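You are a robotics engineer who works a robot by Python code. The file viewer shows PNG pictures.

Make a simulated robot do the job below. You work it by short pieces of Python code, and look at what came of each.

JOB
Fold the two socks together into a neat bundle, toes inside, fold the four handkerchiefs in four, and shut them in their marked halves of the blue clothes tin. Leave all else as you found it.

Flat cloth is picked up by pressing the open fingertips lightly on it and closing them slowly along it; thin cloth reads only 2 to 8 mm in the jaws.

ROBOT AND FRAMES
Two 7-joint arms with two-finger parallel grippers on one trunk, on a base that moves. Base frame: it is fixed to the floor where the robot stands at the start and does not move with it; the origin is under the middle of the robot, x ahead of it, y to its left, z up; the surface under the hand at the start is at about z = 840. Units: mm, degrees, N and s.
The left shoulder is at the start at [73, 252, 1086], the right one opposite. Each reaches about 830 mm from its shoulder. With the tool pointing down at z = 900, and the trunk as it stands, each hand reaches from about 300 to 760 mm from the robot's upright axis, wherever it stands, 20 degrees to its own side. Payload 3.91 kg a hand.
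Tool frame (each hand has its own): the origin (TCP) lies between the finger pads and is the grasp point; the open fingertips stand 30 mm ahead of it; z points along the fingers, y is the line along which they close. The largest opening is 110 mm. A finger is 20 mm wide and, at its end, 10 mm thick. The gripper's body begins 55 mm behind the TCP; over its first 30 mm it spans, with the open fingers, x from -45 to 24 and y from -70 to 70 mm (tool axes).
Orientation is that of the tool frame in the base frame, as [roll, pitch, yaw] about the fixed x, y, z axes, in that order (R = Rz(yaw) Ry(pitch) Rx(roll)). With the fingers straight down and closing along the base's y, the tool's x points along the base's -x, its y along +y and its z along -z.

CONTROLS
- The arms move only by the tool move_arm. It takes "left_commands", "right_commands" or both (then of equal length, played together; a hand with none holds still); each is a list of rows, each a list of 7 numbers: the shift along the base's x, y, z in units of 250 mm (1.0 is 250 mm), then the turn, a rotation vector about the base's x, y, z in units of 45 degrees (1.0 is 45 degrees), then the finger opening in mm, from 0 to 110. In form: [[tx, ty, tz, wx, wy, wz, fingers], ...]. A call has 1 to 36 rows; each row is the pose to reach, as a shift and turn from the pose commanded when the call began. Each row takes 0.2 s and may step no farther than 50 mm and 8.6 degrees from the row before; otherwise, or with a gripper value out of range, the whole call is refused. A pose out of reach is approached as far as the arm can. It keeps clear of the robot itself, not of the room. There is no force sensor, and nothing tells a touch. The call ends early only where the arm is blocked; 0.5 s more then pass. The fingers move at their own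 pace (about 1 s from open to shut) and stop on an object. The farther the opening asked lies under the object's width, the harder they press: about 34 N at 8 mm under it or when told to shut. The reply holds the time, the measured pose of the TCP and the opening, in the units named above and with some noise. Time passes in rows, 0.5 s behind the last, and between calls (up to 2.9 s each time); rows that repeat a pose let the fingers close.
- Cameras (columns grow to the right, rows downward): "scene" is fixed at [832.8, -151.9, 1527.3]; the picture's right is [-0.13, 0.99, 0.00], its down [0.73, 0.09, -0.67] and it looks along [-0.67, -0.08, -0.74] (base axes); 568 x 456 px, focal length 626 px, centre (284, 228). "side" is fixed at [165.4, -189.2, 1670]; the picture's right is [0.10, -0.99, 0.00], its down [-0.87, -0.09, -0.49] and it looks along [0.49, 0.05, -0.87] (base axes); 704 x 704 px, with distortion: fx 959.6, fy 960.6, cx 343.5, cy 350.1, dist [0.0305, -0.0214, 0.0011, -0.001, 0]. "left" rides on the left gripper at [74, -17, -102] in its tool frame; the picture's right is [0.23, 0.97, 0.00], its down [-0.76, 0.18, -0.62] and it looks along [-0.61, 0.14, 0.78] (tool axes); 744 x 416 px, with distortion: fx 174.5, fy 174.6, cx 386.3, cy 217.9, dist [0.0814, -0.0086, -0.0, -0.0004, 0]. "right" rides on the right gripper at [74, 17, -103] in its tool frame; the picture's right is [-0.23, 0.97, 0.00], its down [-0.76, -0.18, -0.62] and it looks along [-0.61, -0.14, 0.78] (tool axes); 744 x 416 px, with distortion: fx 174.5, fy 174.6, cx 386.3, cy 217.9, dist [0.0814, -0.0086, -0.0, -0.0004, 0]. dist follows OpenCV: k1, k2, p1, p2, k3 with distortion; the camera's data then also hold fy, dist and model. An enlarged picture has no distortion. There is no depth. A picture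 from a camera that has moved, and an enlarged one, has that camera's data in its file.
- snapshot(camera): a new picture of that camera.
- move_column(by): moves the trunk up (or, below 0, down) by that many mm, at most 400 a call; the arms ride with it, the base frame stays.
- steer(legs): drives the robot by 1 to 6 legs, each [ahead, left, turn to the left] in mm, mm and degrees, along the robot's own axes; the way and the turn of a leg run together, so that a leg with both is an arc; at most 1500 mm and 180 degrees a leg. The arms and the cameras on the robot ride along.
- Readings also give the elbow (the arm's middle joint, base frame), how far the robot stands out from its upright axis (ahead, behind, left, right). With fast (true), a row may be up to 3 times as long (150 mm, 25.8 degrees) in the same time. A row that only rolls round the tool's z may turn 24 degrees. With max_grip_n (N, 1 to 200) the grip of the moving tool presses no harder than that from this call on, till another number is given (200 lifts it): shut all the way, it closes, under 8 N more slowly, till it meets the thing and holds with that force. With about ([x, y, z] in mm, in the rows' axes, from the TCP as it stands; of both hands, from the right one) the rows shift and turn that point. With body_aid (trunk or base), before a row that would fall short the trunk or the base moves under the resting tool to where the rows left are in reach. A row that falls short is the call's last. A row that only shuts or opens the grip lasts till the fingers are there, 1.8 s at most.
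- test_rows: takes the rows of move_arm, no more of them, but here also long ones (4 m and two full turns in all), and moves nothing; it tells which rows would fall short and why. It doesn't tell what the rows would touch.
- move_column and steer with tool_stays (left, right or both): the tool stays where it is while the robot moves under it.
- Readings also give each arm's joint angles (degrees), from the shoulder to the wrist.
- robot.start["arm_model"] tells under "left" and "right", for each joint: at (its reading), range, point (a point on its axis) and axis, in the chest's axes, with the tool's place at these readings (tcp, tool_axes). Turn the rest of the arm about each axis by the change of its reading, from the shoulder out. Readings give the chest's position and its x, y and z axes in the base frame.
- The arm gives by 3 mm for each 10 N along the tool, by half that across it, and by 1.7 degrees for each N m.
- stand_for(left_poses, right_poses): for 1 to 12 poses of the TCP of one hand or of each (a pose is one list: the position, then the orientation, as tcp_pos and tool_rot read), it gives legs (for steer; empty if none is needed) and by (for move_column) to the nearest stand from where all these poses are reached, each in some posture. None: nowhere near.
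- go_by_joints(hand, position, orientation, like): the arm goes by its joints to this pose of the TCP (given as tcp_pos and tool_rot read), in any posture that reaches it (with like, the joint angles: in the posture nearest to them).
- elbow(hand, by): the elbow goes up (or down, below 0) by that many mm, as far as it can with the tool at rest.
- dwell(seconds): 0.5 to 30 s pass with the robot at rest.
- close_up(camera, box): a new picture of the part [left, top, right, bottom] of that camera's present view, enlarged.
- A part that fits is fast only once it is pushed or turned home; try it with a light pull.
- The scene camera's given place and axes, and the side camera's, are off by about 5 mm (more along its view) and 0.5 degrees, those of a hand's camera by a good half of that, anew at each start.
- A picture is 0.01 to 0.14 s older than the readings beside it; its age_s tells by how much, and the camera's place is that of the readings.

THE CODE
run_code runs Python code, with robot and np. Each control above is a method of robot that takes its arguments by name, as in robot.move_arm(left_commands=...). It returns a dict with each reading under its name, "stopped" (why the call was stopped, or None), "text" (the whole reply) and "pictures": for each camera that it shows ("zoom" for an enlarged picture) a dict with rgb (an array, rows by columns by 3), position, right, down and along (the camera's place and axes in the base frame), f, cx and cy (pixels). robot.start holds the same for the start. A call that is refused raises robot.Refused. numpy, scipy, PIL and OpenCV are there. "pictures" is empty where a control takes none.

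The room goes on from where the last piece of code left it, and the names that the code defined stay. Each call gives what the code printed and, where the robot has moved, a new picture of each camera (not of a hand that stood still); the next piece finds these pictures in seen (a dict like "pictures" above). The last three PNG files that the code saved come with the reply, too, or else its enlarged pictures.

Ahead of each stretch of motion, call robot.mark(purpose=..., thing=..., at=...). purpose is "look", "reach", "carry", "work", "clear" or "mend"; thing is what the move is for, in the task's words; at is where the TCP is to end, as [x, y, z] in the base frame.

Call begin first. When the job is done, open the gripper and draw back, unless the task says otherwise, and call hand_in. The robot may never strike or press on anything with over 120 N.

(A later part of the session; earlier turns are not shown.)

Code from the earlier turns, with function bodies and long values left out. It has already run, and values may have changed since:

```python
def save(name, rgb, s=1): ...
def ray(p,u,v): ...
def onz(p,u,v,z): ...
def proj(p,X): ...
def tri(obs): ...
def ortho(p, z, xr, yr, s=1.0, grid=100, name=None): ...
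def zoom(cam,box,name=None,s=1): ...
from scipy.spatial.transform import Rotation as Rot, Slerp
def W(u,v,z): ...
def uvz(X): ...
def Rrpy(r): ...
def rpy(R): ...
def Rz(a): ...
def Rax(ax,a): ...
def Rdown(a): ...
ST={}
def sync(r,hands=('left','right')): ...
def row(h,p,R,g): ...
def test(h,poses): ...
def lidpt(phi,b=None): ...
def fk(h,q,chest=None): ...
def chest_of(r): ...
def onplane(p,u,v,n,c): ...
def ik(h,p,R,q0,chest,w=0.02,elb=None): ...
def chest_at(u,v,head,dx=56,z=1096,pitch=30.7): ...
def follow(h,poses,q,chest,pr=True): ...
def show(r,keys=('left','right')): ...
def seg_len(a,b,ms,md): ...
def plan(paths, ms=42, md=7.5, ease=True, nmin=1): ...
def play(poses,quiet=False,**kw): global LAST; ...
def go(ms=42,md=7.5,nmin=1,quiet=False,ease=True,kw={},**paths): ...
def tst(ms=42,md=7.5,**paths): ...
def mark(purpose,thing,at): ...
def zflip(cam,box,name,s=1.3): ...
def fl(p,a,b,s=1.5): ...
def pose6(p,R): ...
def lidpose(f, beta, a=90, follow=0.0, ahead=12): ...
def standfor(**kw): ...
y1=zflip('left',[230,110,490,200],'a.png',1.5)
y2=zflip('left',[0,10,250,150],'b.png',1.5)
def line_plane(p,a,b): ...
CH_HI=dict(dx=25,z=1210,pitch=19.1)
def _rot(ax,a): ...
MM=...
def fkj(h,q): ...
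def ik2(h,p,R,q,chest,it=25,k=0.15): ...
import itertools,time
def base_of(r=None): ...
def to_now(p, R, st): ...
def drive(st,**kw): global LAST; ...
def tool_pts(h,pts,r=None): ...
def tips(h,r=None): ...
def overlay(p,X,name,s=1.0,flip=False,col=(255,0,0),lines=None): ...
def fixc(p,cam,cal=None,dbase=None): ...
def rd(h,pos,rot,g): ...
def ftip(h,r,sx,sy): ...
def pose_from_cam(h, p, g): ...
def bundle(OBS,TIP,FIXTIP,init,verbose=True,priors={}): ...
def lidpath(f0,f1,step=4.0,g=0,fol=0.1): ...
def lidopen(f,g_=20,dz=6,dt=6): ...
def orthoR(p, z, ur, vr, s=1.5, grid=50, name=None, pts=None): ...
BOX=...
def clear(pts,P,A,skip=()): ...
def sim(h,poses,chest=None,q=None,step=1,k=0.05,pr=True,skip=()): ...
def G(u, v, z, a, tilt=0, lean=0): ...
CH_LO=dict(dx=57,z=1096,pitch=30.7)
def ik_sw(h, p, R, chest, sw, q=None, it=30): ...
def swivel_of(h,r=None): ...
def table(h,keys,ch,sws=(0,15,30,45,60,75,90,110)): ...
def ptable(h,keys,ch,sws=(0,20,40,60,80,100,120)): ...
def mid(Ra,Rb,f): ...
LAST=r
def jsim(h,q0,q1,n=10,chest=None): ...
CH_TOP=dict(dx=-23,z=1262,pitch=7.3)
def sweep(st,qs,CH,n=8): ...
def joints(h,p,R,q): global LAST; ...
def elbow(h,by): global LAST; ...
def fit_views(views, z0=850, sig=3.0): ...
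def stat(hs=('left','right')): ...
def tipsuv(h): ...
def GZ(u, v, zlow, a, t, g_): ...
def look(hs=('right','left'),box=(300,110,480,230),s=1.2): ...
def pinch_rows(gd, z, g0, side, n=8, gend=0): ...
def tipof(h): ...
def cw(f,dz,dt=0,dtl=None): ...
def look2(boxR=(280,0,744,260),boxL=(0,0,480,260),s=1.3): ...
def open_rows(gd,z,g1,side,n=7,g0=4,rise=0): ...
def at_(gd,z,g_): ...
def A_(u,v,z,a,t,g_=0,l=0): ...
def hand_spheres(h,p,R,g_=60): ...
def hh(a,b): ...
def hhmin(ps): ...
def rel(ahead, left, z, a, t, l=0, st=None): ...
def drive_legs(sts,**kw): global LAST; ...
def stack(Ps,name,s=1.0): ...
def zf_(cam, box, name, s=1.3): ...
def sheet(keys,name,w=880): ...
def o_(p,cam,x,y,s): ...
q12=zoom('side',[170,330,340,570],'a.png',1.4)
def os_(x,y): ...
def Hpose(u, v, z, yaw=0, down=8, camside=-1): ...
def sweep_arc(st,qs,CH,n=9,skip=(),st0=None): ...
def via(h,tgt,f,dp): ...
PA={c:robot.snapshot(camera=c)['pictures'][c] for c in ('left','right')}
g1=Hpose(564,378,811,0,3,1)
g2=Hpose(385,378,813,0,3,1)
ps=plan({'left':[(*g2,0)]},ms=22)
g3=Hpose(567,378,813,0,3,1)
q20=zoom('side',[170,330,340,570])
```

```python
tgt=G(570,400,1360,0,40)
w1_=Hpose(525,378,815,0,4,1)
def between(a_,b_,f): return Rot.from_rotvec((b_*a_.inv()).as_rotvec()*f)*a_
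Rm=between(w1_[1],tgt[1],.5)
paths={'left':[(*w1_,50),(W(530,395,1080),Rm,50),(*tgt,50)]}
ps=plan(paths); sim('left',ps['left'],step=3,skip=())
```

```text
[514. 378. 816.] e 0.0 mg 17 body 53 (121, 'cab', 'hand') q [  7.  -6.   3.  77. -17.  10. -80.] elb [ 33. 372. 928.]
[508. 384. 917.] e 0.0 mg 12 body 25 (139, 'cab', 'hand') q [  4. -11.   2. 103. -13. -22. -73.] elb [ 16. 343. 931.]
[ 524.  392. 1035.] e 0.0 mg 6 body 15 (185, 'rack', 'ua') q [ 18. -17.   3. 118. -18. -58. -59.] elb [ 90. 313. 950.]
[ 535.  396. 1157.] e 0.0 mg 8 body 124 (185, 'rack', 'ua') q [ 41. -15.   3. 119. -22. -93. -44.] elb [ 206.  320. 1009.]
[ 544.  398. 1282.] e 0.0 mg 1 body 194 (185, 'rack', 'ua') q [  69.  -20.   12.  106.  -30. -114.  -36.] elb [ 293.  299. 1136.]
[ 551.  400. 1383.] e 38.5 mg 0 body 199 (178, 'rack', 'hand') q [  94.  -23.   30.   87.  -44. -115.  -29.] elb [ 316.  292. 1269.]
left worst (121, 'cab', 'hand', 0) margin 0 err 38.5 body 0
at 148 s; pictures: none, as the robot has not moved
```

```python
tgt=G(660,400,1340,0,62)
Rm=between(w1_[1],tgt[1],.45)
paths={'left':[(*w1_,50),(W(540,400,1050),Rm,50),(*tgt,50)]}
ps=plan(paths); sim('left',ps['left'],step=4)
mark('clear','the cabinet drawer',w1_[0])
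r=play({'left':[(*Hpose(563,378,813,0,3,1),50)]},max_grip_n=200,quiet=True)
mark('reach','the four handkerchiefs',tgt[0])
ps=plan(paths); r=play(ps); stat(['left'])
q21=zflip('left',[190,40,620,260],'a.png',2)
```

```text
[515. 378. 816.] e 0.0 mg 17 body 53 (120, 'cab', 'hand') q [  7.  -6.   3.  76. -17.  10. -80.] elb [ 34. 372. 928.]
[521. 391. 953.] e 0.0 mg 15 body 41 (139, 'cab', 'hand') q [  7.  -8.   1. 106.  -7. -26. -68.] elb [ 32. 360. 929.]
[ 558.  400. 1108.] e 0.0 mg 8 body 69 (185, 'rack', 'ua') q [ 28. -15.   6. 117. -10. -63. -51.] elb [146. 325. 969.]
[ 605.  400. 1261.] e 0.0 mg 9 body 182 (185, 'rack', 'ua') q [ 59. -14.   9. 105. -13. -88. -27.] elb [ 274.  331. 1081.]
[ 634.  400. 1354.] e 0.0 mg 10 body 216 (185, 'rack', 'ua') q [ 78. -13.  12.  89. -14. -95. -12.] elb [ 319.  342. 1178.]
left worst (120, 'cab', 'hand', 0) margin 8 err 0.0 body 18
t 152.1 stopped None base [52.0, 147.9, -17.8] chest [34.8, 149.8, 1261.4] travel [-513.0, 2.0] out [670.0, 300.0, 320.0, 660.0]
left uvz [ 633.9  399.  1354.5] cmd [ 633.5  400.  1354.1] rot [179.8, 61.8, 161.7] g 50.0 elb [ 324.  351. 1175.] q [ 78. -11.  10.  89. -12. -96. -10.]
left tip [ 660.3  399.1 1340.3] tip-cmd [ 0.3 -0.9  0.3] (185, 'rack', 'ua') sw -14 g 50.0
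at 152 s; pictures: scene, left, side, a.png
```

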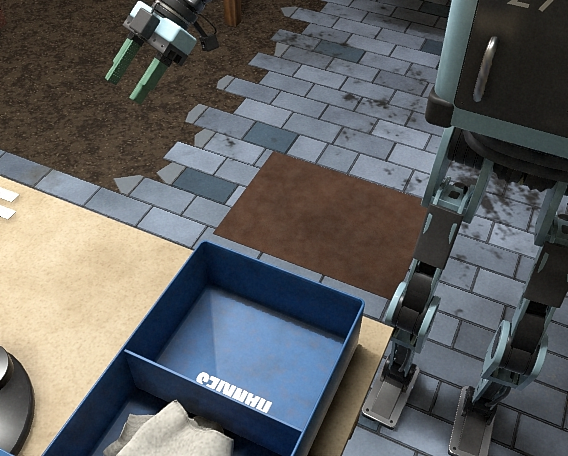

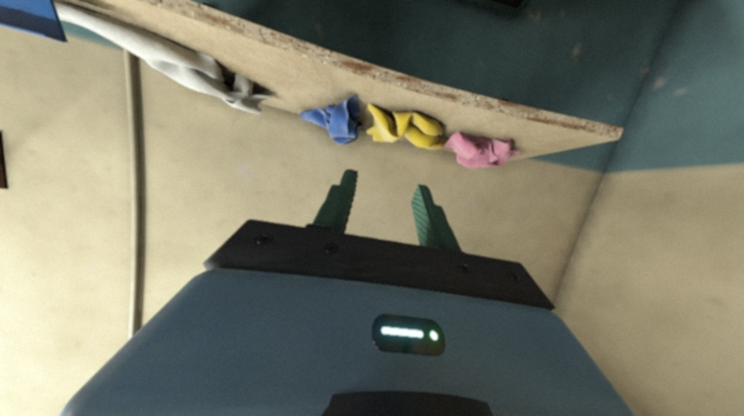

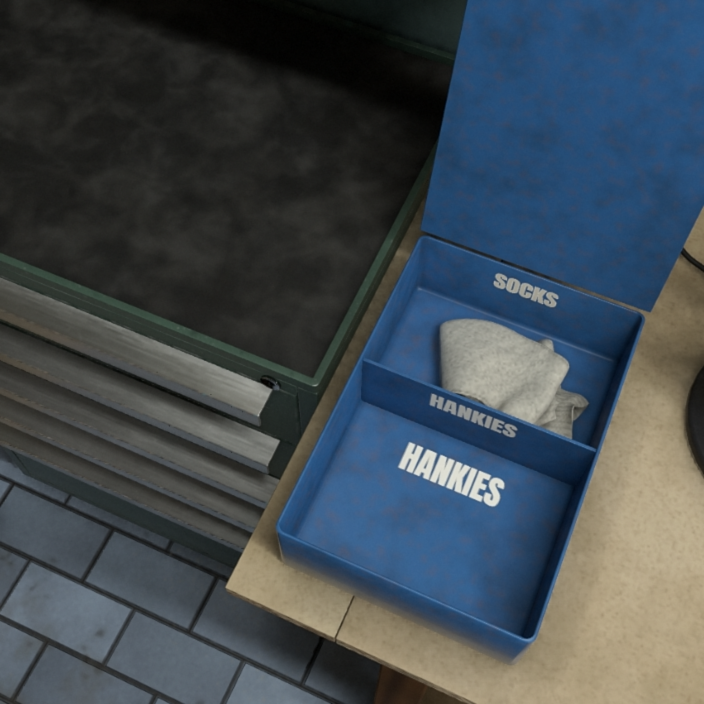

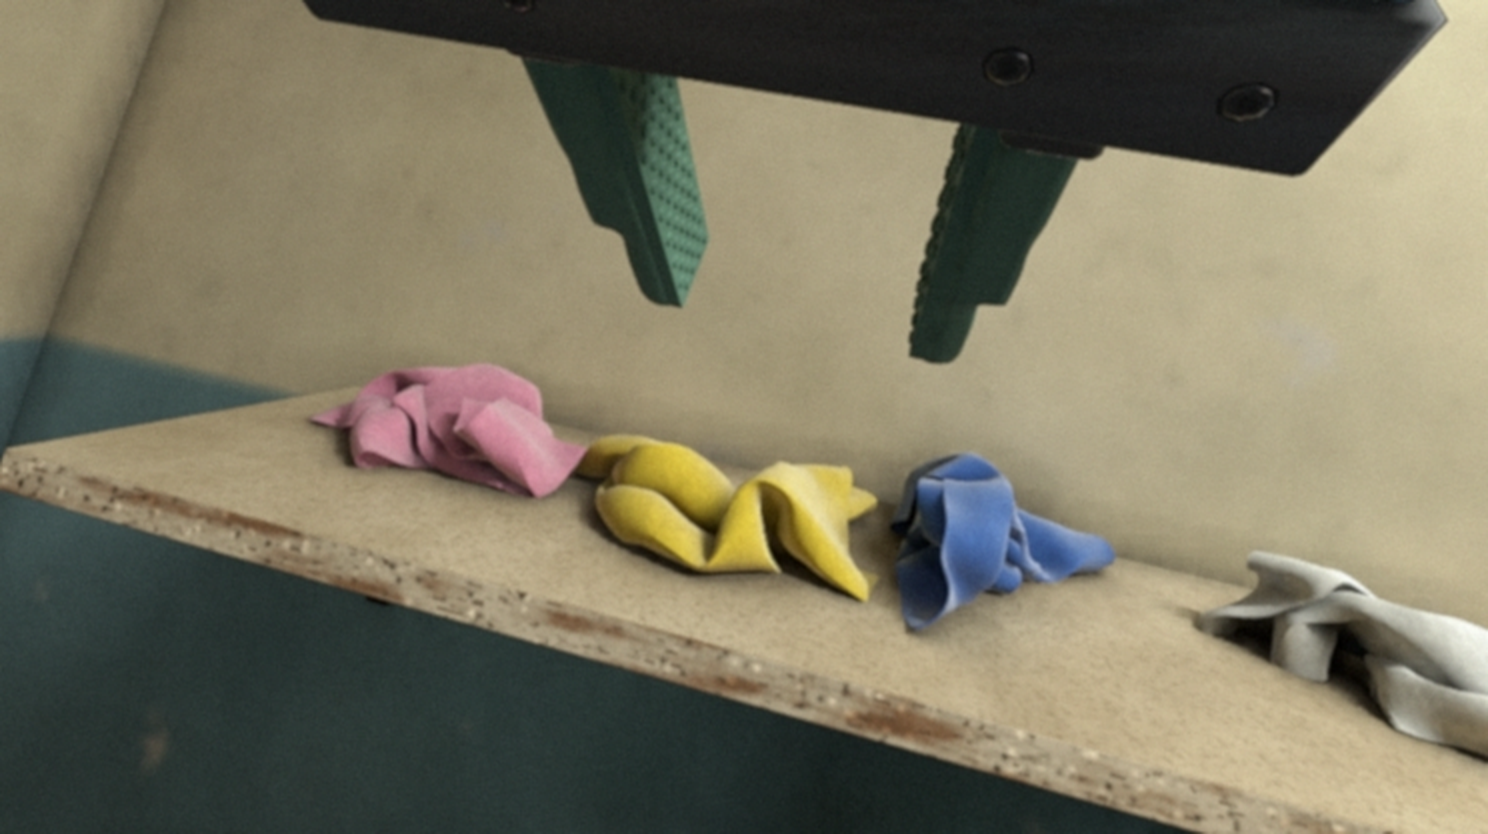

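```python
PC=dict(seen)
q22=zflip('left',[295,80,450,165],'a.png',2)
q23=zflip('left',[40,0,290,130],'b.png',2)
q24=zoom('side',[420,300,610,460],'c.png',1.4)
```

```text
at 152 s; pictures: a.png, b.png, c.png
```

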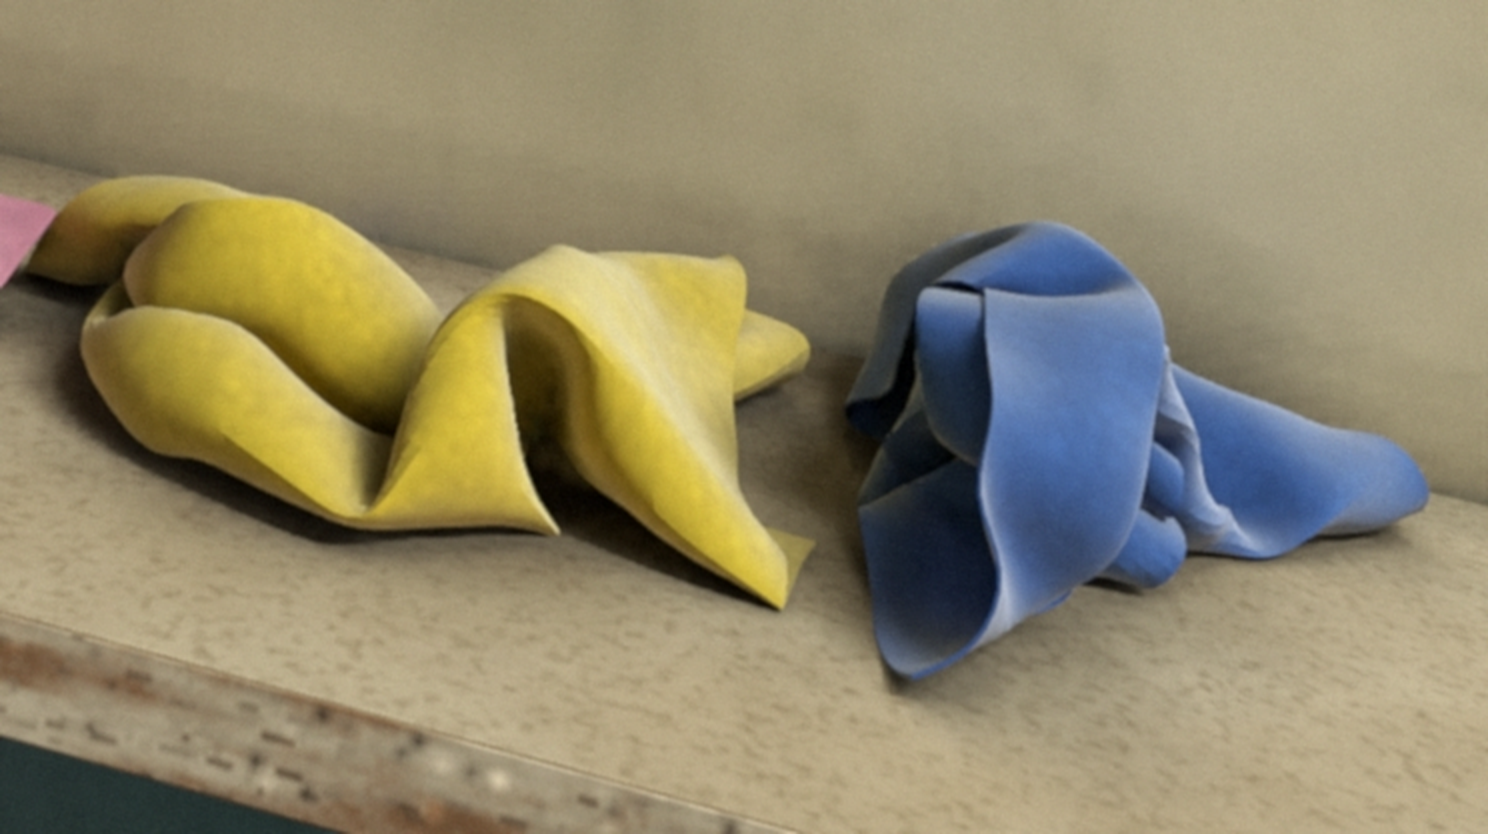

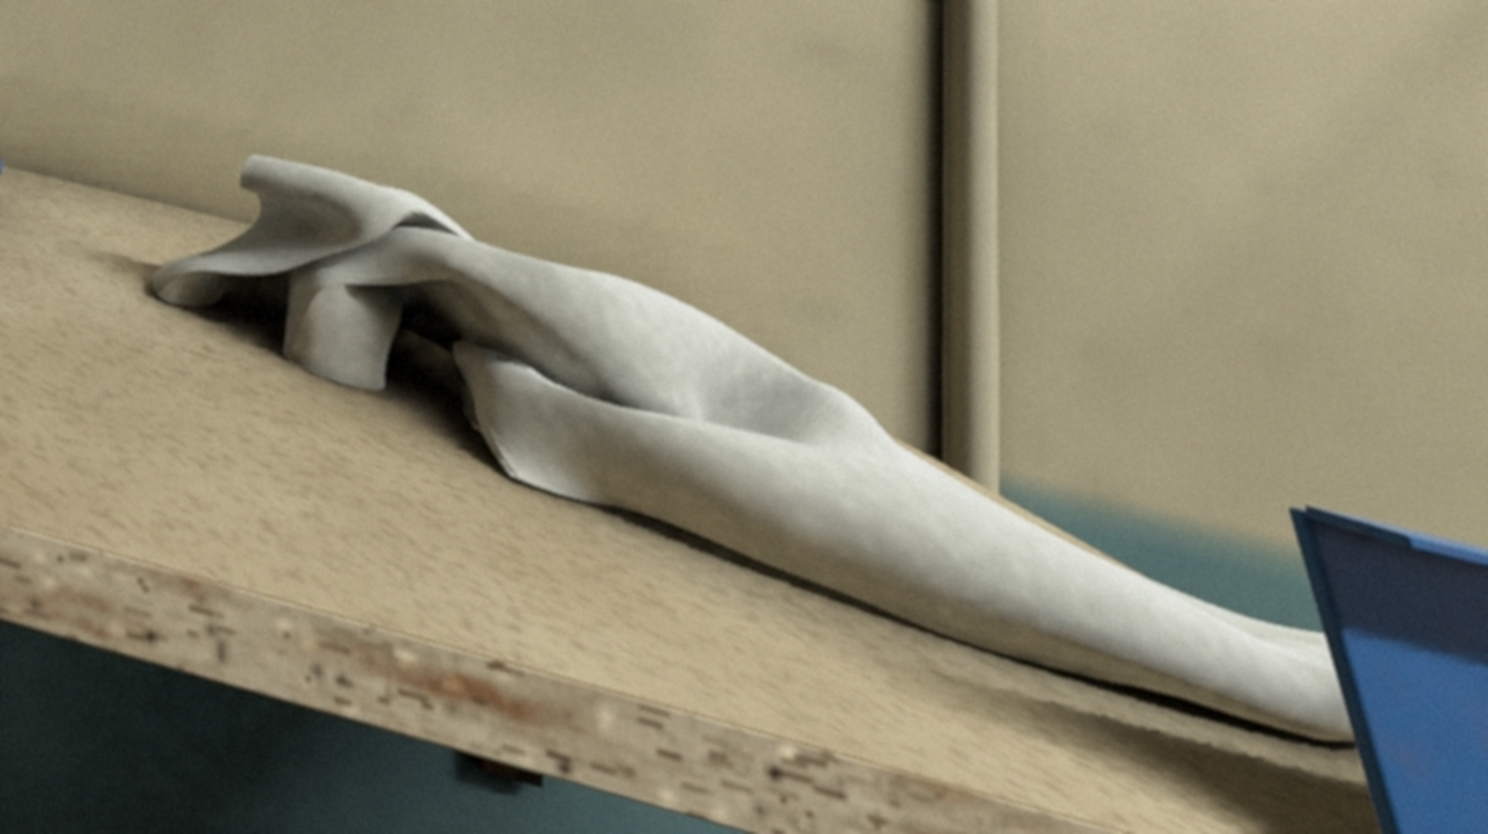

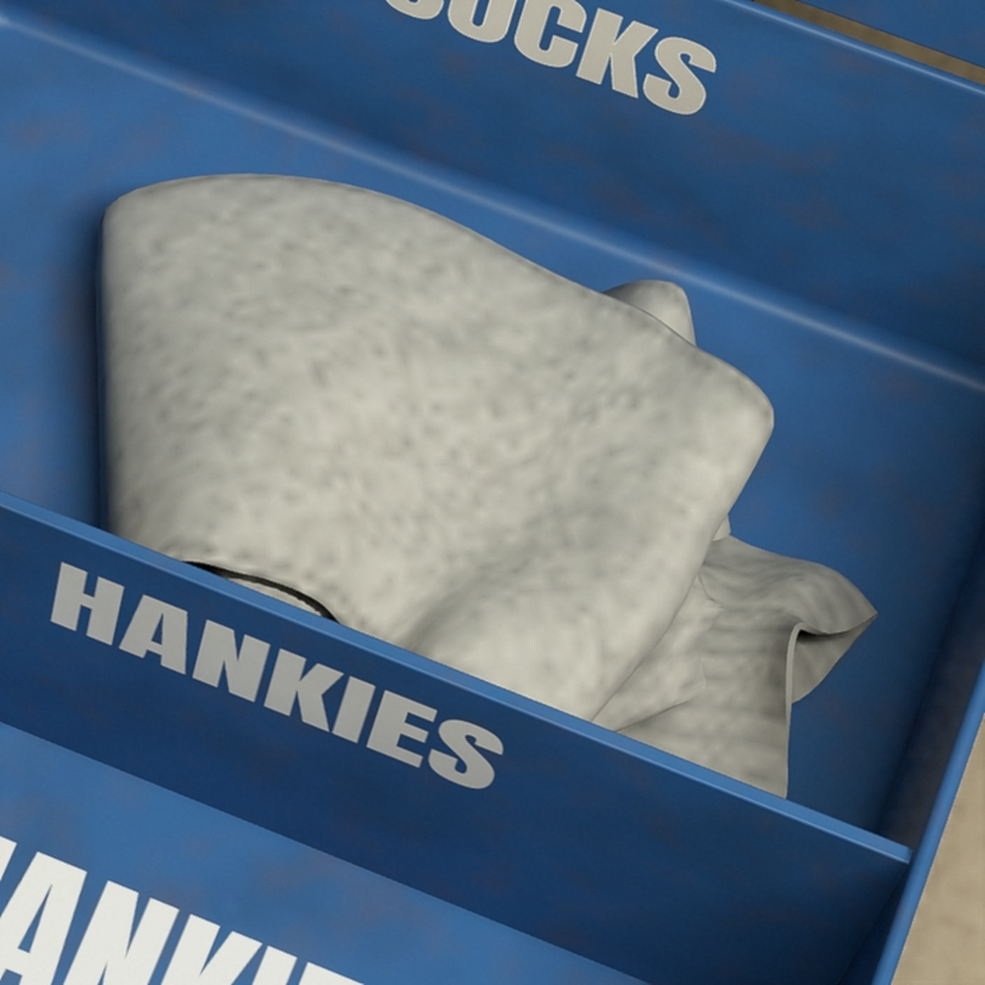

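```python
lc=fixc(PC['left'],'left')
orthoR(fixc(q21,'left'),1190,(780,1060),(0,850),s=1.8,grid=50,name='a.png')
s8=880/744
feat={'yel corner':((557,533,q22,2),(497,265,y1,s8)),'yel tip':((783,608,q22,2),(562,282,y1,s8)),'yel top':((560,245,q22,2),(478,195,y1,s8)),
'blue front':((912,680,q22,2),(594,295,y1,s8)),'blue right':((1428,495,q22,2),(821,314,y1,s8)),
'pink left':((311,419,q21,2),(190,180,y1,s8)),'pink right':((587,448,q21,2),(358,197,y1,s8)),'pink front':((537,497,q21,2),(338,219,y1,s8)),
'white l':((152,287,q23,2),(171,131,y2,s8)),'white top':((248,157,q23,2),(226,63,y2,s8)),'white c':((455,345,q23,2),(366,153,y2,s8))}
for k_,obs in feat.items():
    X_,e_=tri([o_(p_,'left',x,y,s_) for x,y,p_,s_ in obs]); print(k_,uvz(X_).round(0),e_, uvz(onz(*o_(obs[0][2],'left',obs[0][0],obs[0][1],obs[0][3]),1188)).round(0))
m=MM['left']; print(np.round(m['p']), m.keys())
for cn,CH in (('top',CH_TOP),('hi',CH_HI),('lo',CH_LO)):
    c_,C_=chest_at(0,0,-18.2,**CH); print(cn,uvz(c_+C_@m['p'][1]))
print(np.linalg.norm(m['p'][3]-m['p'][1]),np.linalg.norm(m['p'][5]-m['p'][3]))
```

```text
yel corner [ 908.  407. 1190.] [5.0, 5.0] [ 907.  411. 1188.]
yel tip [ 898.  359. 1191.] [4.1, 4.1] [ 900.  362. 1188.]
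yel top [ 926.  426. 1240.] [2.2, 2.2] [1151.  447. 1188.]
blue front [ 880.  335. 1190.] [2.2, 2.2] [ 883.  337. 1188.]
blue right [1057.  180. 1201.] [4.3, 4.3] [1097.  169. 1188.]
pink left [ 934.  729. 1197.] [9.3, 9.3] [ 958.  762. 1188.]
pink right [ 960.  552. 1214.] [5.6, 5.6] [1048.  592. 1188.]
pink front [ 912.  550. 1195.] [10.8, 10.8] [ 924.  568. 1188.]
white l [ 998.  148. 1189.] [4.2, 4.2] [ 994.  154. 1188.]
white top [1001.  119. 1237.] [3.3, 3.3] [1227.    4. 1188.]
white c [ 963.   75. 1205.] [4.0, 4.0] [1012.   46. 1188.]
[[ 20. 182.   0.]
 [ 20. 252.   0.]
 [ 89. 251.  72.]
 [242. 221. 247.]
 [245. 135. 304.]
 [203. -55. 380.]
 [232. -55. 333.]] dict_keys(['p', 'ax', 'at', 'tcp', 'T', 'lo', 'hi'])
top [  -3.2  252.  1259.5]
hi [  43.9  252.  1203.5]
lo [  74.2  252.  1085.8]
334.1399407433957 308.68343007035537
at 152 s; pictures: a.png
```

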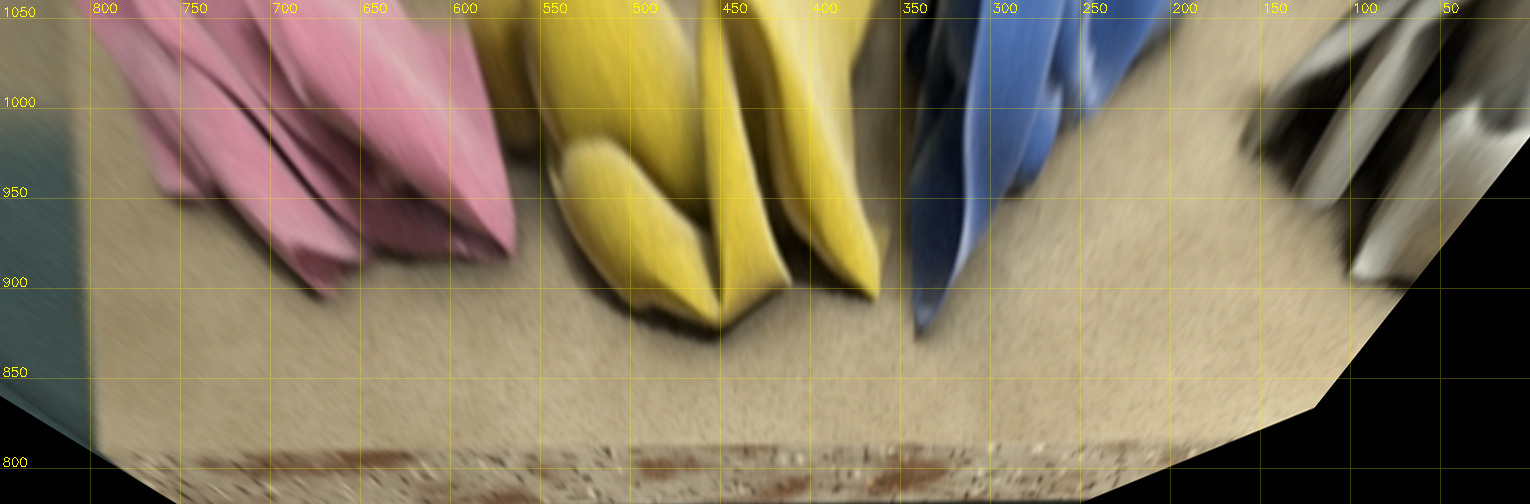

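```python
BOX['wshelf']=([808,-110,1160],[1045,800,1190])
def bodyd(pts,p,R,ch):
    c_,C_=ch; S_=np.vstack([pts[3]+(pts[5]-pts[3])*f for f in (0,.5,1)]+[pts[5]+(p-pts[5])*f for f in (.5,1)]+[p+R.as_matrix()@np.array([74,0,-102])])
    S_=(S_-c_)@C_; return np.linalg.norm(np.maximum(np.abs(S_-[0,0,-30])-[130,165,370],0),axis=1).min()
def bestsw(h,p,R,ch,sws=(-10,10,30,50,70,90,110),skip=()):
    q=None;best=(-999,)
    for sw in sws:
        q,e,mg,pts=ik_sw(h,p,R,ch,sw,q,it=20); c=clear(pts,p,R.as_matrix(),skip); b_=bodyd(pts,p,R,ch)
        s=min(mg*3,c[0],b_,(q[3]-15)*2) if e<2 else -100-e
        if s>best[0]: best=(s,sw,mg,c,b_,q.copy())
    return best
KL={'pink':G(905,620,1215,10,52),'yel':G(905,410,1205,-5,52),'hold':G(680,400,1290,-10,65),'hang':G(650,490,1150,-10,50),'mid':G(760,490,990,-10,35),'fin':G(625,490,858,-10,15),'f2':G(690,240,862,-10,15)}
KR={'white':G(950,90,1220,10,55),'air':G(650,330,1050,45,70),'hang':G(650,210,1150,15,50),'mid':G(760,210,990,15,35),'fin':G(625,210,858,15,15),'tin':G(505,-85,865,0,10)}
t0=time.time()
for st_ in [(256,216,-3),(230,200,-18),(280,200,-18),(280,200,-8),(300,240,-18),(240,160,-10),(280,160,-10),(280,230,-28)]:
    ch=chest_at(*st_,**CH_TOP); s=f'{st_} '
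    for h_,K_ in (('left',KL),('right',KR)):
        for n_,x_ in K_.items():
            b_=bestsw(h_,*x_,ch); s+=f'{h_[0]}{n_}:{b_[0]:.0f}/{b_[1] if len(b_)>1 else 0} '
    print(s)
print(time.time()-t0)
```

```text
(256, 216, -3) lpink:44/-10 lyel:40/30 lhold:15/30 lhang:1/10 lmid:59/10 lfin:31/10 lf2:73/70 rwhite:10/-10 rair:33/70 rhang:2/90 rmid:65/110 rfin:75/70 rtin:-10/30 
(230, 200, -18) lpink:44/-10 lyel:40/-10 lhold:1/30 lhang:-12/10 lmid:48/10 lfin:26/10 lf2:85/110 rwhite:10/-10 rair:82/70 rhang:51/90 rmid:84/70 rfin:109/90 rtin:26/70 
(280, 200, -18) lpink:44/-10 lyel:40/10 lhold:-26/30 lhang:-30/10 lmid:35/10 lfin:22/10 lf2:80/110 rwhite:10/-10 rair:59/70 rhang:29/90 rmid:82/110 rfin:84/90 rtin:3/70 
(280, 200, -8) lpink:44/-10 lyel:40/10 lhold:-1/30 lhang:-14/10 lmid:46/10 lfin:25/10 lf2:83/110 rwhite:10/-10 rair:41/70 rhang:10/90 rmid:61/110 rfin:71/70 rtin:-14/90 
(300, 240, -18) lpink:40/-10 lyel:40/30 lhold:-20/50 lhang:-47/10 lmid:30/10 lfin:21/10 lf2:80/110 rwhite:10/-10 rair:35/70 rhang:4/110 rmid:79/110 rfin:80/90 rtin:0/90 
(240, 160, -10) lpink:44/-10 lyel:40/10 lhold:17/30 lhang:2/10 lmid:56/10 lfin:37/30 lf2:86/110 rwhite:10/-10 rair:79/70 rhang:48/110 rmid:80/110 rfin:84/90 rtin:4/-10 
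(280, 160, -10) lpink:44/-10 lyel:40/10 lhold:9/30 lhang:-10/10 lmid:45/10 lfin:36/30 lf2:81/110 rwhite:10/-10 rair:64/70 rhang:33/110 rmid:63/110 rfin:72/70 rtin:-12/70 
(280, 230, -28) lpink:33/10 lyel:39/30 lhold:-28/50 lhang:-54/10 lmid:25/10 lfin:22/10 lf2:78/110 rwhite:10/10 rair:65/70 rhang:35/110 rmid:84/70 rfin:98/90 rtin:27/70 
2.0356626510620117
at 152 s; pictures: none, as the robot has not moved
```

```python
def bestsw(h,p,R,ch,sws=(-10,10,30,50,70,90,110),skip=()):
    q=None;best=(-999,0,'')
    for sw in sws:
        q,e,mg,pts=ik_sw(h,p,R,ch,sw,q,it=25); c=clear(pts,p,R.as_matrix(),skip); b_=bodyd(pts,p,R,ch)
        m=MM[h]; j=np.minimum(q-m['lo'],m['hi']-q).argmin()+1
        vals=[mg*3,c[0],b_,(q[3]-15)*2]; s=min(vals) if e<2 else -100-e
        if s>best[0]: best=(s,sw,[f'j{j}',c[1][:3]+c[2][0],'body','ext'][int(np.argmin(vals))],q.copy())
    return best
KL={'pink':G(905,620,1225,10,45),'yel':G(905,410,1215,-5,45),'hold':G(700,380,1290,-10,72),'hang':G(690,450,1150,-10,60),'mid':G(780,450,990,-10,35),'fin':G(640,450,858,-10,15)}
KR={'white':G(950,90,1230,10,50),'air':G(680,310,1050,45,70),'hang':G(690,180,1150,15,60),'fin':G(640,180,858,15,15),'tin':G(505,-85,865,0,10)}
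for st_ in [(200,200,-18),(200,160,-18),(200,160,-8),(160,160,-18),(160,160,-8),(200,120,-8),(230,120,-8),(180,200,-10),(130,180,-12)]:
    ch=chest_at(*st_,**CH_TOP); s=f'{st_} '
    for h_,K_ in (('left',KL),('right',KR)):
        for n_,x_ in K_.items():
            b_=bestsw(h_,*x_,ch,skip=('wshelf',) if n_ in('pink','yel','white') else ()); s+=f'{h_[0]}{n_}:{b_[0]:.0f}/{b_[1]}{b_[2]} '
    print(s)
```

```text
(200, 200, -18) lpink:81/-10j6 lyel:80/30racu lhold:29/30racu lhang:31/10j4 lmid:63/10j6 lfin:32/10j6 rwhite:12/-10lidh rair:105/70j4 rhang:63/70j4 rfin:107/90tinf rtin:41/50j4 
(200, 160, -18) lpink:79/-10ext lyel:84/30j6 lhold:35/30j4 lhang:35/10j4 lmid:63/10j6 lfin:45/30racu rwhite:12/-10lidh rair:111/70j2 rhang:77/90j4 rfin:100/90j2 rtin:40/50j4 
(200, 160, -8) lpink:16/-10ext lyel:67/30ext lhold:52/10j6 lhang:63/10j4 lmid:70/10wshh lfin:56/30racu rwhite:12/-10lidh rair:87/70fanu rhang:53/110j4 rfin:82/110j3 rtin:18/70j4 
(160, 160, -18) lpink:29/-10ext lyel:71/10ext lhold:50/10j6 lhang:60/10j4 lmid:70/10wshh lfin:52/30racu rwhite:-112/110ext rair:107/70j2 rhang:100/90j4 rfin:94/90j2 rtin:46/70tinh 
(160, 160, -8) lpink:-136/-10ext lyel:-105/-10ext lhold:71/10j6 lhang:78/10j6 lmid:70/10wshh lfin:65/30racu rwhite:12/-10lidh rair:115/70tinu rhang:74/90j4 rfin:107/90tinf rtin:38/50j4 
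(200, 120, -8) lpink:-109/-10ext lyel:65/10ext lhold:56/10j6 lhang:67/10j6 lmid:70/10wshh lfin:59/30j6 rwhite:12/-10lidh rair:86/110fanu rhang:71/110j4 rfin:84/110j3 rtin:20/50j4 
(230, 120, -8) lpink:47/50ext lyel:93/30ext lhold:45/30j4 lhang:51/10j4 lmid:70/30wshh lfin:53/30j6 rwhite:12/-10lidh rair:79/110fanu rhang:57/110j4 rfin:79/110fanu rtin:7/30j4 
(180, 200, -10) lpink:16/-10ext lyel:54/30ext lhold:56/10j6 lhang:66/10j4 lmid:70/10wshh lfin:44/10j6 rwhite:12/-10lidh rair:96/70j4 rhang:54/70j4 rfin:106/90tinf rtin:34/70j4 
(130, 180, -12) lpink:-142/-10ext lyel:-118/-10ext lhold:74/10j2 lhang:81/10j6 lmid:70/10wshh lfin:56/10j6 rwhite:-111/110j3 rair:134/90j2 rhang:94/90j4 rfin:108/90tinf rtin:46/70tinh
at 152 s; pictures: none, as the robot has not moved
```

```python
S5=(202,168,-14)
qs={h_:np.array(LAST[h_+'_joint angles']) for h_ in ('left','right')}
sweep_arc(S5,qs,CH_TOP,n=3)
mark('reach','the four handkerchiefs',W(835,450,1354))
r=drive(S5); stat()
q25=zflip('left',[150,0,560,230],'a.png',2)
```

```text
base [  3. 157.] -18 left tip [ 654.  402. 1342.] (181, 'rack', 'ua') right tip [ 198. -468.  931.] (293, 'table', 'hand')
base [103. 161.] -16 left tip [ 745.  427. 1342.] (178, 'rack', 'ua') right tip [ 318. -457.  931.] (206, 'table', 'hand')
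base [202. 168.] -14 left tip [ 836.  456. 1342.] (167, 'wshelf', 'hand') right tip [ 438. -442.  931.] (148, 'table', 'hand')
leg [199.1   3.3] 3.8000000000000114 now uv [198.  163.5] -13.9
t 154.2 stopped None base [239.2, 93.5, -13.9] chest [226.0, 98.4, 1261.4] travel [-513.0, 2.0] out [670.0, 300.0, 320.0, 660.0]
left uvz [ 813.3  452.8 1354.8] cmd [ 813.3  452.8 1354.8] rot [179.5, 62.0, 165.3] g 50.0 elb [ 507.  385. 1174.] q [ 77. -11.  10.  89. -12. -96. -10.]
right uvz [ 421.9 -436.4  949.2] cmd [ 421.9 -436.4  949.2] rot [-179.9, 50.1, 143.5] g 60.2 elb [   7. -330. 1192.] q [ 109.  141. -129.  122.   39.  -22.   31.]
left tip [ 839.7  454.6 1340.7] tip-cmd [0. 0. 0.] (163, 'wshelf', 'hand') sw -14 g 50.0
right tip [ 443.7 -443.6  930. ] tip-cmd [0. 0. 0.] (144, 'table', 'hand') sw 100 g 60.2
at 154 s; pictures: scene, right, left, side, a.png
```

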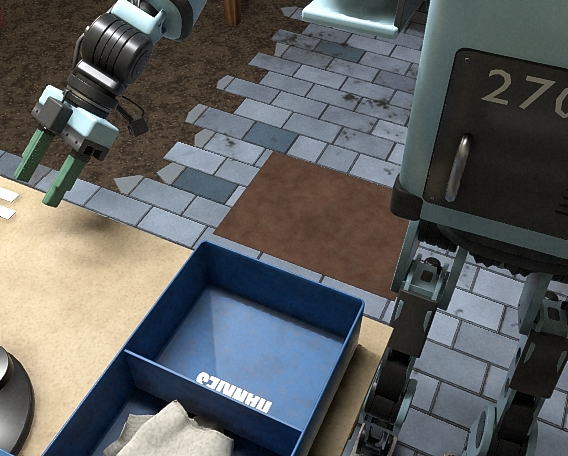

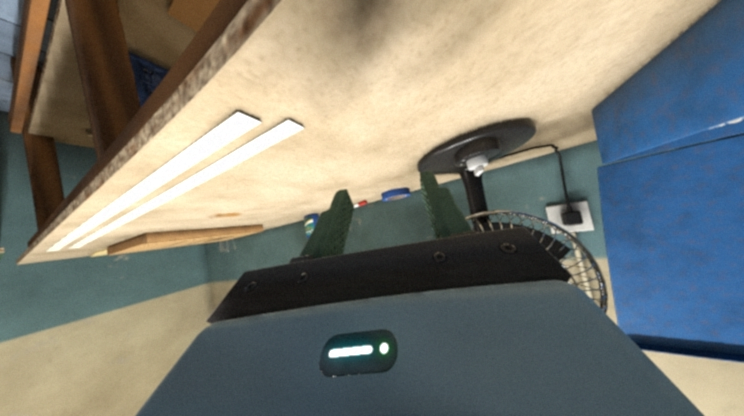

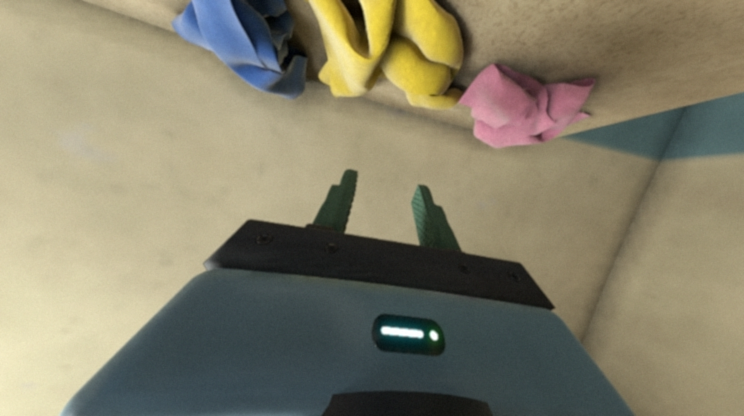

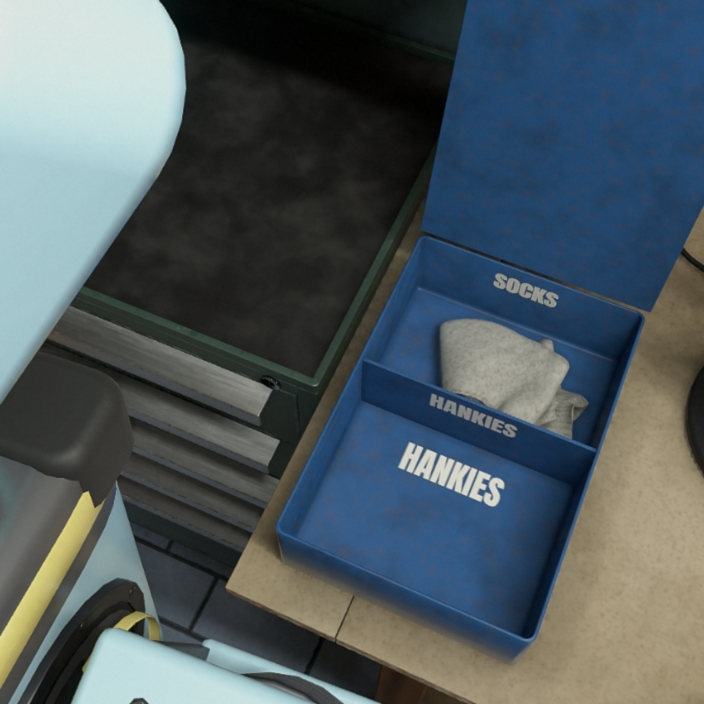

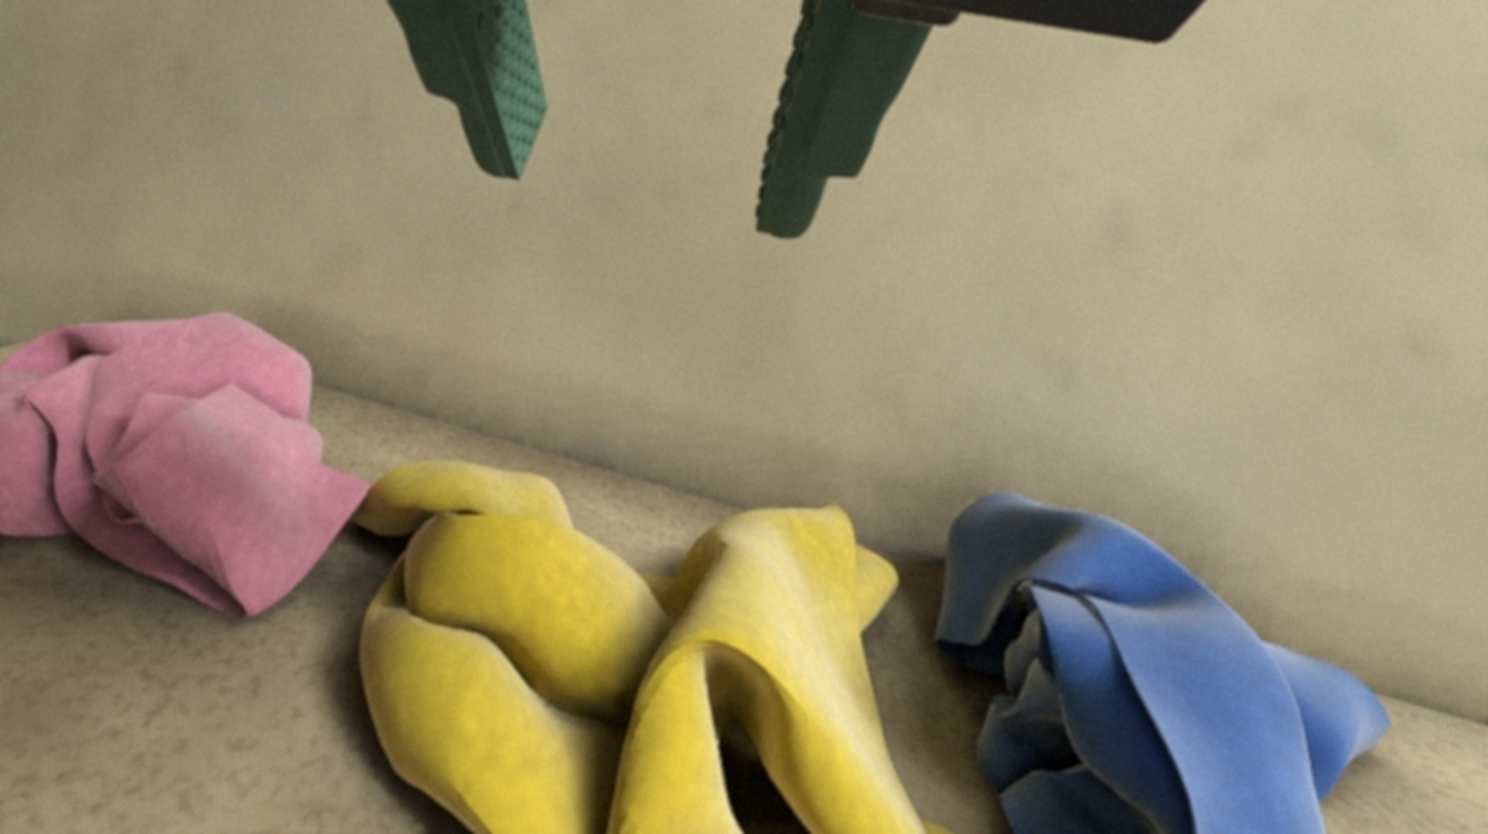

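```python
PD=dict(seen)
q26=zflip('left',[160,0,330,105],'a.png',2)
q27=zflip('left',[440,50,610,160],'b.png',2)
feat={'blue c':((985,290,q22,2),(1085,597,q25,2)),'blue c2':((920,290,q22,2),(1031,586,q25,2)),'pink c':((587,448,q21,2),(370,483,q25,2)),'pink front':((537,497,q21,2),(247,616,q25,2)),'yel top':((505,298,q22,2),(705,645,q25,2)),'blue right':((1428,495,q22,2),(1389,722,q25,2))}
for k_,obs in feat.items():
    X_,e_=tri([o_(p_,'left',x,y,s_) for x,y,p_,s_ in obs]); print(k_,uvz(X_).round(0),e_)
```

```text
blue c [ 912.  330. 1254.] [1.2, 1.2]
blue c2 [ 913.  344. 1252.] [0.2, 0.2]
pink c [ 919.  540. 1224.] [1.4, 1.4]
pink front [ 878.  546. 1204.] [1.3, 1.3]
yel top [ 854.  425. 1246.] [0.1, 0.1]
blue right [ 989.  209. 1214.] [1.5, 1.5]
at 154 s; pictures: a.png, b.png
```

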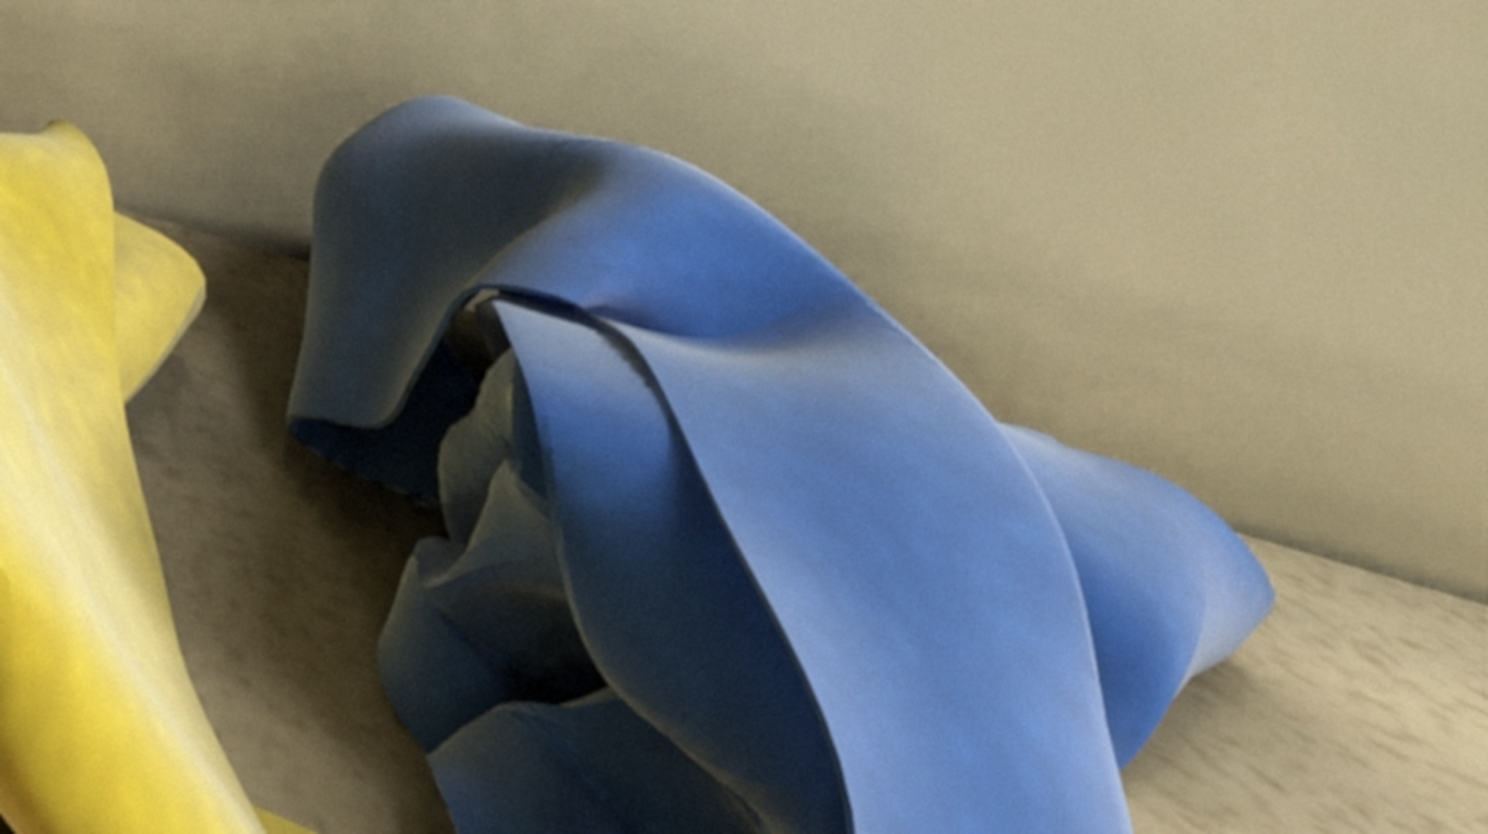

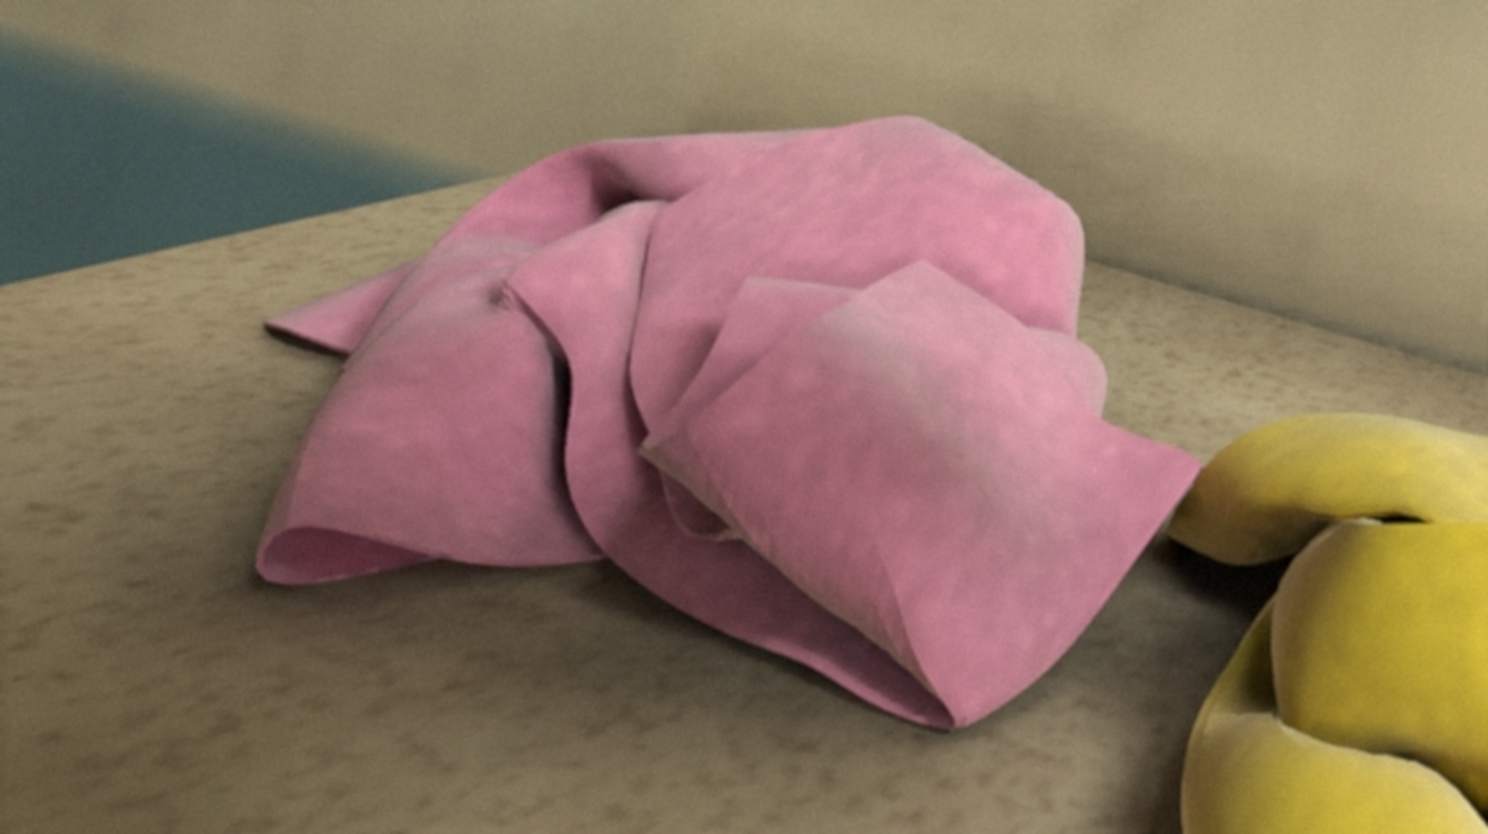

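```python
pL=G(825,420,1262,0,50)
wR=[(*G(540,-330,1020,-5,50),50),(*G(625,-90,1060,20,56),50),(*G(590,150,1060,48,70),50)]
def steps(h,tgt,n,g=None):
    a_=ST[h]; g=a_[2] if g is None else g
    return [(a_[0]+(tgt[0]-a_[0])*f,between(a_[1],tgt[1],f),a_[2]+(g-a_[2])*f) for f in np.arange(1,n+1)/n]
ps=plan({'left':steps('left',pL,3,34),'right':wR}); print(len(ps['left']))
sim('left',ps['left'],step=8); sim('right',ps['right'],step=2)
```

```text
17
[ 813.  451. 1352.] e 0.0 mg 13 body 219 (162, 'wshelf', 'hand') q [ 77. -10.   9.  89. -11. -96. -10.] elb [ 506.  386. 1172.]
[ 807.  434. 1313.] e 0.0 mg 14 body 218 (149, 'wshelf', 'hand') q [  74.   -9.    6.   90.   -8. -101.   -7.] elb [ 501.  392. 1154.]
[ 802.  420. 1281.] e 0.0 mg 11 body 216 (130, 'wshelf', 'hand') q [  71.   -8.    3.   91.   -6. -104.   -5.] elb [ 496.  394. 1141.]
left worst (130, 'wshelf', 'hand', 16) margin 11 err 0.0 body 216
[ 434. -422.  961.] e 0.0 mg 7 body 328 (148, 'table', 'hand') q [ 108.  140. -127.  125.   39.  -24.   33.] elb [  11. -336. 1196.]
[ 480. -371. 1004.] e 0.0 mg 11 body 348 (172, 'tin', 'hand') q [ 108.  134. -123.  133.   40.  -32.   35.] elb [  38. -358. 1203.]
[ 522. -315. 1041.] e 0.0 mg 6 body 320 (150, 'fan', 'hand') q [ 110.  126. -119.  138.   42.  -39.   39.] elb [  80. -383. 1206.]
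[ 550. -240. 1054.] e 0.0 mg 1 body 274 (124, 'fan', 'hand') q [ 116.  117. -126.  143.   36.  -43.   46.] elb [ 131. -402. 1200.]
[ 577. -165. 1066.] e 17.6 mg 0 body 244 (104, 'fan', 'hand') q [ 123.  102. -134.  144.   27.  -45.   59.] elb [ 212. -417. 1219.]
[ 600.  -89. 1077.] e 12.3 mg 0 body 212 (98, 'fan', 'hand') q [ 122.   83. -136.  144.   17.  -46.   77.] elb [ 311. -408. 1264.]
[ 590.   -9. 1074.] e 26.6 mg 0 body 181 (128, 'tin', 'hand') q [ 113.   69. -132.  144.    1.  -48.   92.] elb [ 384. -378. 1276.]
[ 579.   71. 1072.] e 3.1 mg 0 body 145 (114, 'tin', 'hand') q [ 104.   55. -126.  144.   -9.  -51.   99.] elb [ 452. -329. 1266.]
[ 571.  129. 1070.] e 0.0 mg 3 body 140 (100, 'fan', 'ua') q [ 100.   46. -123.  141.  -14.  -52.  101.] elb [ 490. -286. 1253.]
right worst (94, 'fan', 'hand', 9) margin 0 err 26.6 body 140
at 154 s; pictures: none, as the robot has not moved
```

```python
wR=[(*G(520,-330,990,-5,30),50),(*G(600,-90,1010,20,25),50),(*G(610,160,1040,45,62),50)]
ps=plan({'left':steps('left',pL,3,34),'right':wR}); print(len(ps['left']))
q_=sim('right',ps['right'],step=3)
```

```text
17
[ 434. -420.  959.] e 0.0 mg 9 body 335 (152, 'table', 'hand') q [ 107.  138. -126.  125.   41.  -26.   32.] elb [  17. -343. 1203.]
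[ 501. -334. 1013.] e 0.0 mg 11 body 340 (145, 'fan', 'hand') q [  99.  118. -109.  133.   60.  -51.   34.] elb [ 113. -401. 1246.]
[ 543. -221. 1026.] e 0.0 mg 5 body 272 (99, 'fan', 'hand') q [ 101.  100. -108.  139.   59.  -60.   44.] elb [ 218. -420. 1248.]
[ 584. -107. 1036.] e 0.0 mg 7 body 228 (86, 'fan', 'hand') q [ 102.   77. -107.  137.   62.  -64.   52.] elb [ 351. -394. 1259.]
[ 589.    9. 1045.] e 0.0 mg 3 body 180 (135, 'fan', 'fa') q [  96.   63. -105.  141.   40.  -57.   67.] elb [ 419. -356. 1247.]
[ 591.  124. 1053.] e 0.0 mg 7 body 159 (111, 'fan', 'ua') q [  86.   48. -102.  137.   11.  -54.   78.] elb [ 479. -293. 1203.]
[ 591.  141. 1054.] e 0.0 mg 8 body 160 (104, 'fan', 'ua') q [  84.   45. -102.  136.    8.  -54.   78.] elb [ 486. -281. 1195.]
right worst (84, 'fan', 'hand', 8) margin 3 err 0.0 body 159
at 154 s; pictures: none, as the robot has not moved
```

```python
mark('reach','the yellow handkerchief',pL[0])
r=play(ps); stat()
q28=zflip('left',[270,60,500,210],'a.png',2)
```

```text
t 158.1 stopped None base [239.4, 93.5, -13.9] chest [226.7, 98.2, 1261.4] travel [-513.0, 2.0] out [650.0, 280.0, 320.0, 540.0]
left uvz [ 802.7  419.7 1281. ] cmd [ 802.   420.  1281.3] rot [180.0, 50.0, 161.6] g 34.7 elb [ 495.  369. 1145.] q [  72.  -13.    9.   91.  -12. -103.  -11.]
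right uvz [ 591.9  142.1 1054.4] cmd [ 591.3  141.3 1054.1] rot [179.6, 62.0, -153.5] g 50.3 elb [ 482. -282. 1183.] q [ 81.  45. -98. 136.   9. -54.  75.]
left tip [ 825.7  419.6 1261.7] tip-cmd [ 0.7 -0.4 -0.3] (130, 'wshelf', 'hand') sw -14 g 34.7
right tip [ 610.6  160.9 1040.3] tip-cmd [0.6 0.9 0.3] (108, 'fan', 'ua') sw 88 g 50.3
at 158 s; pictures: scene, right, left, side, a.png
```

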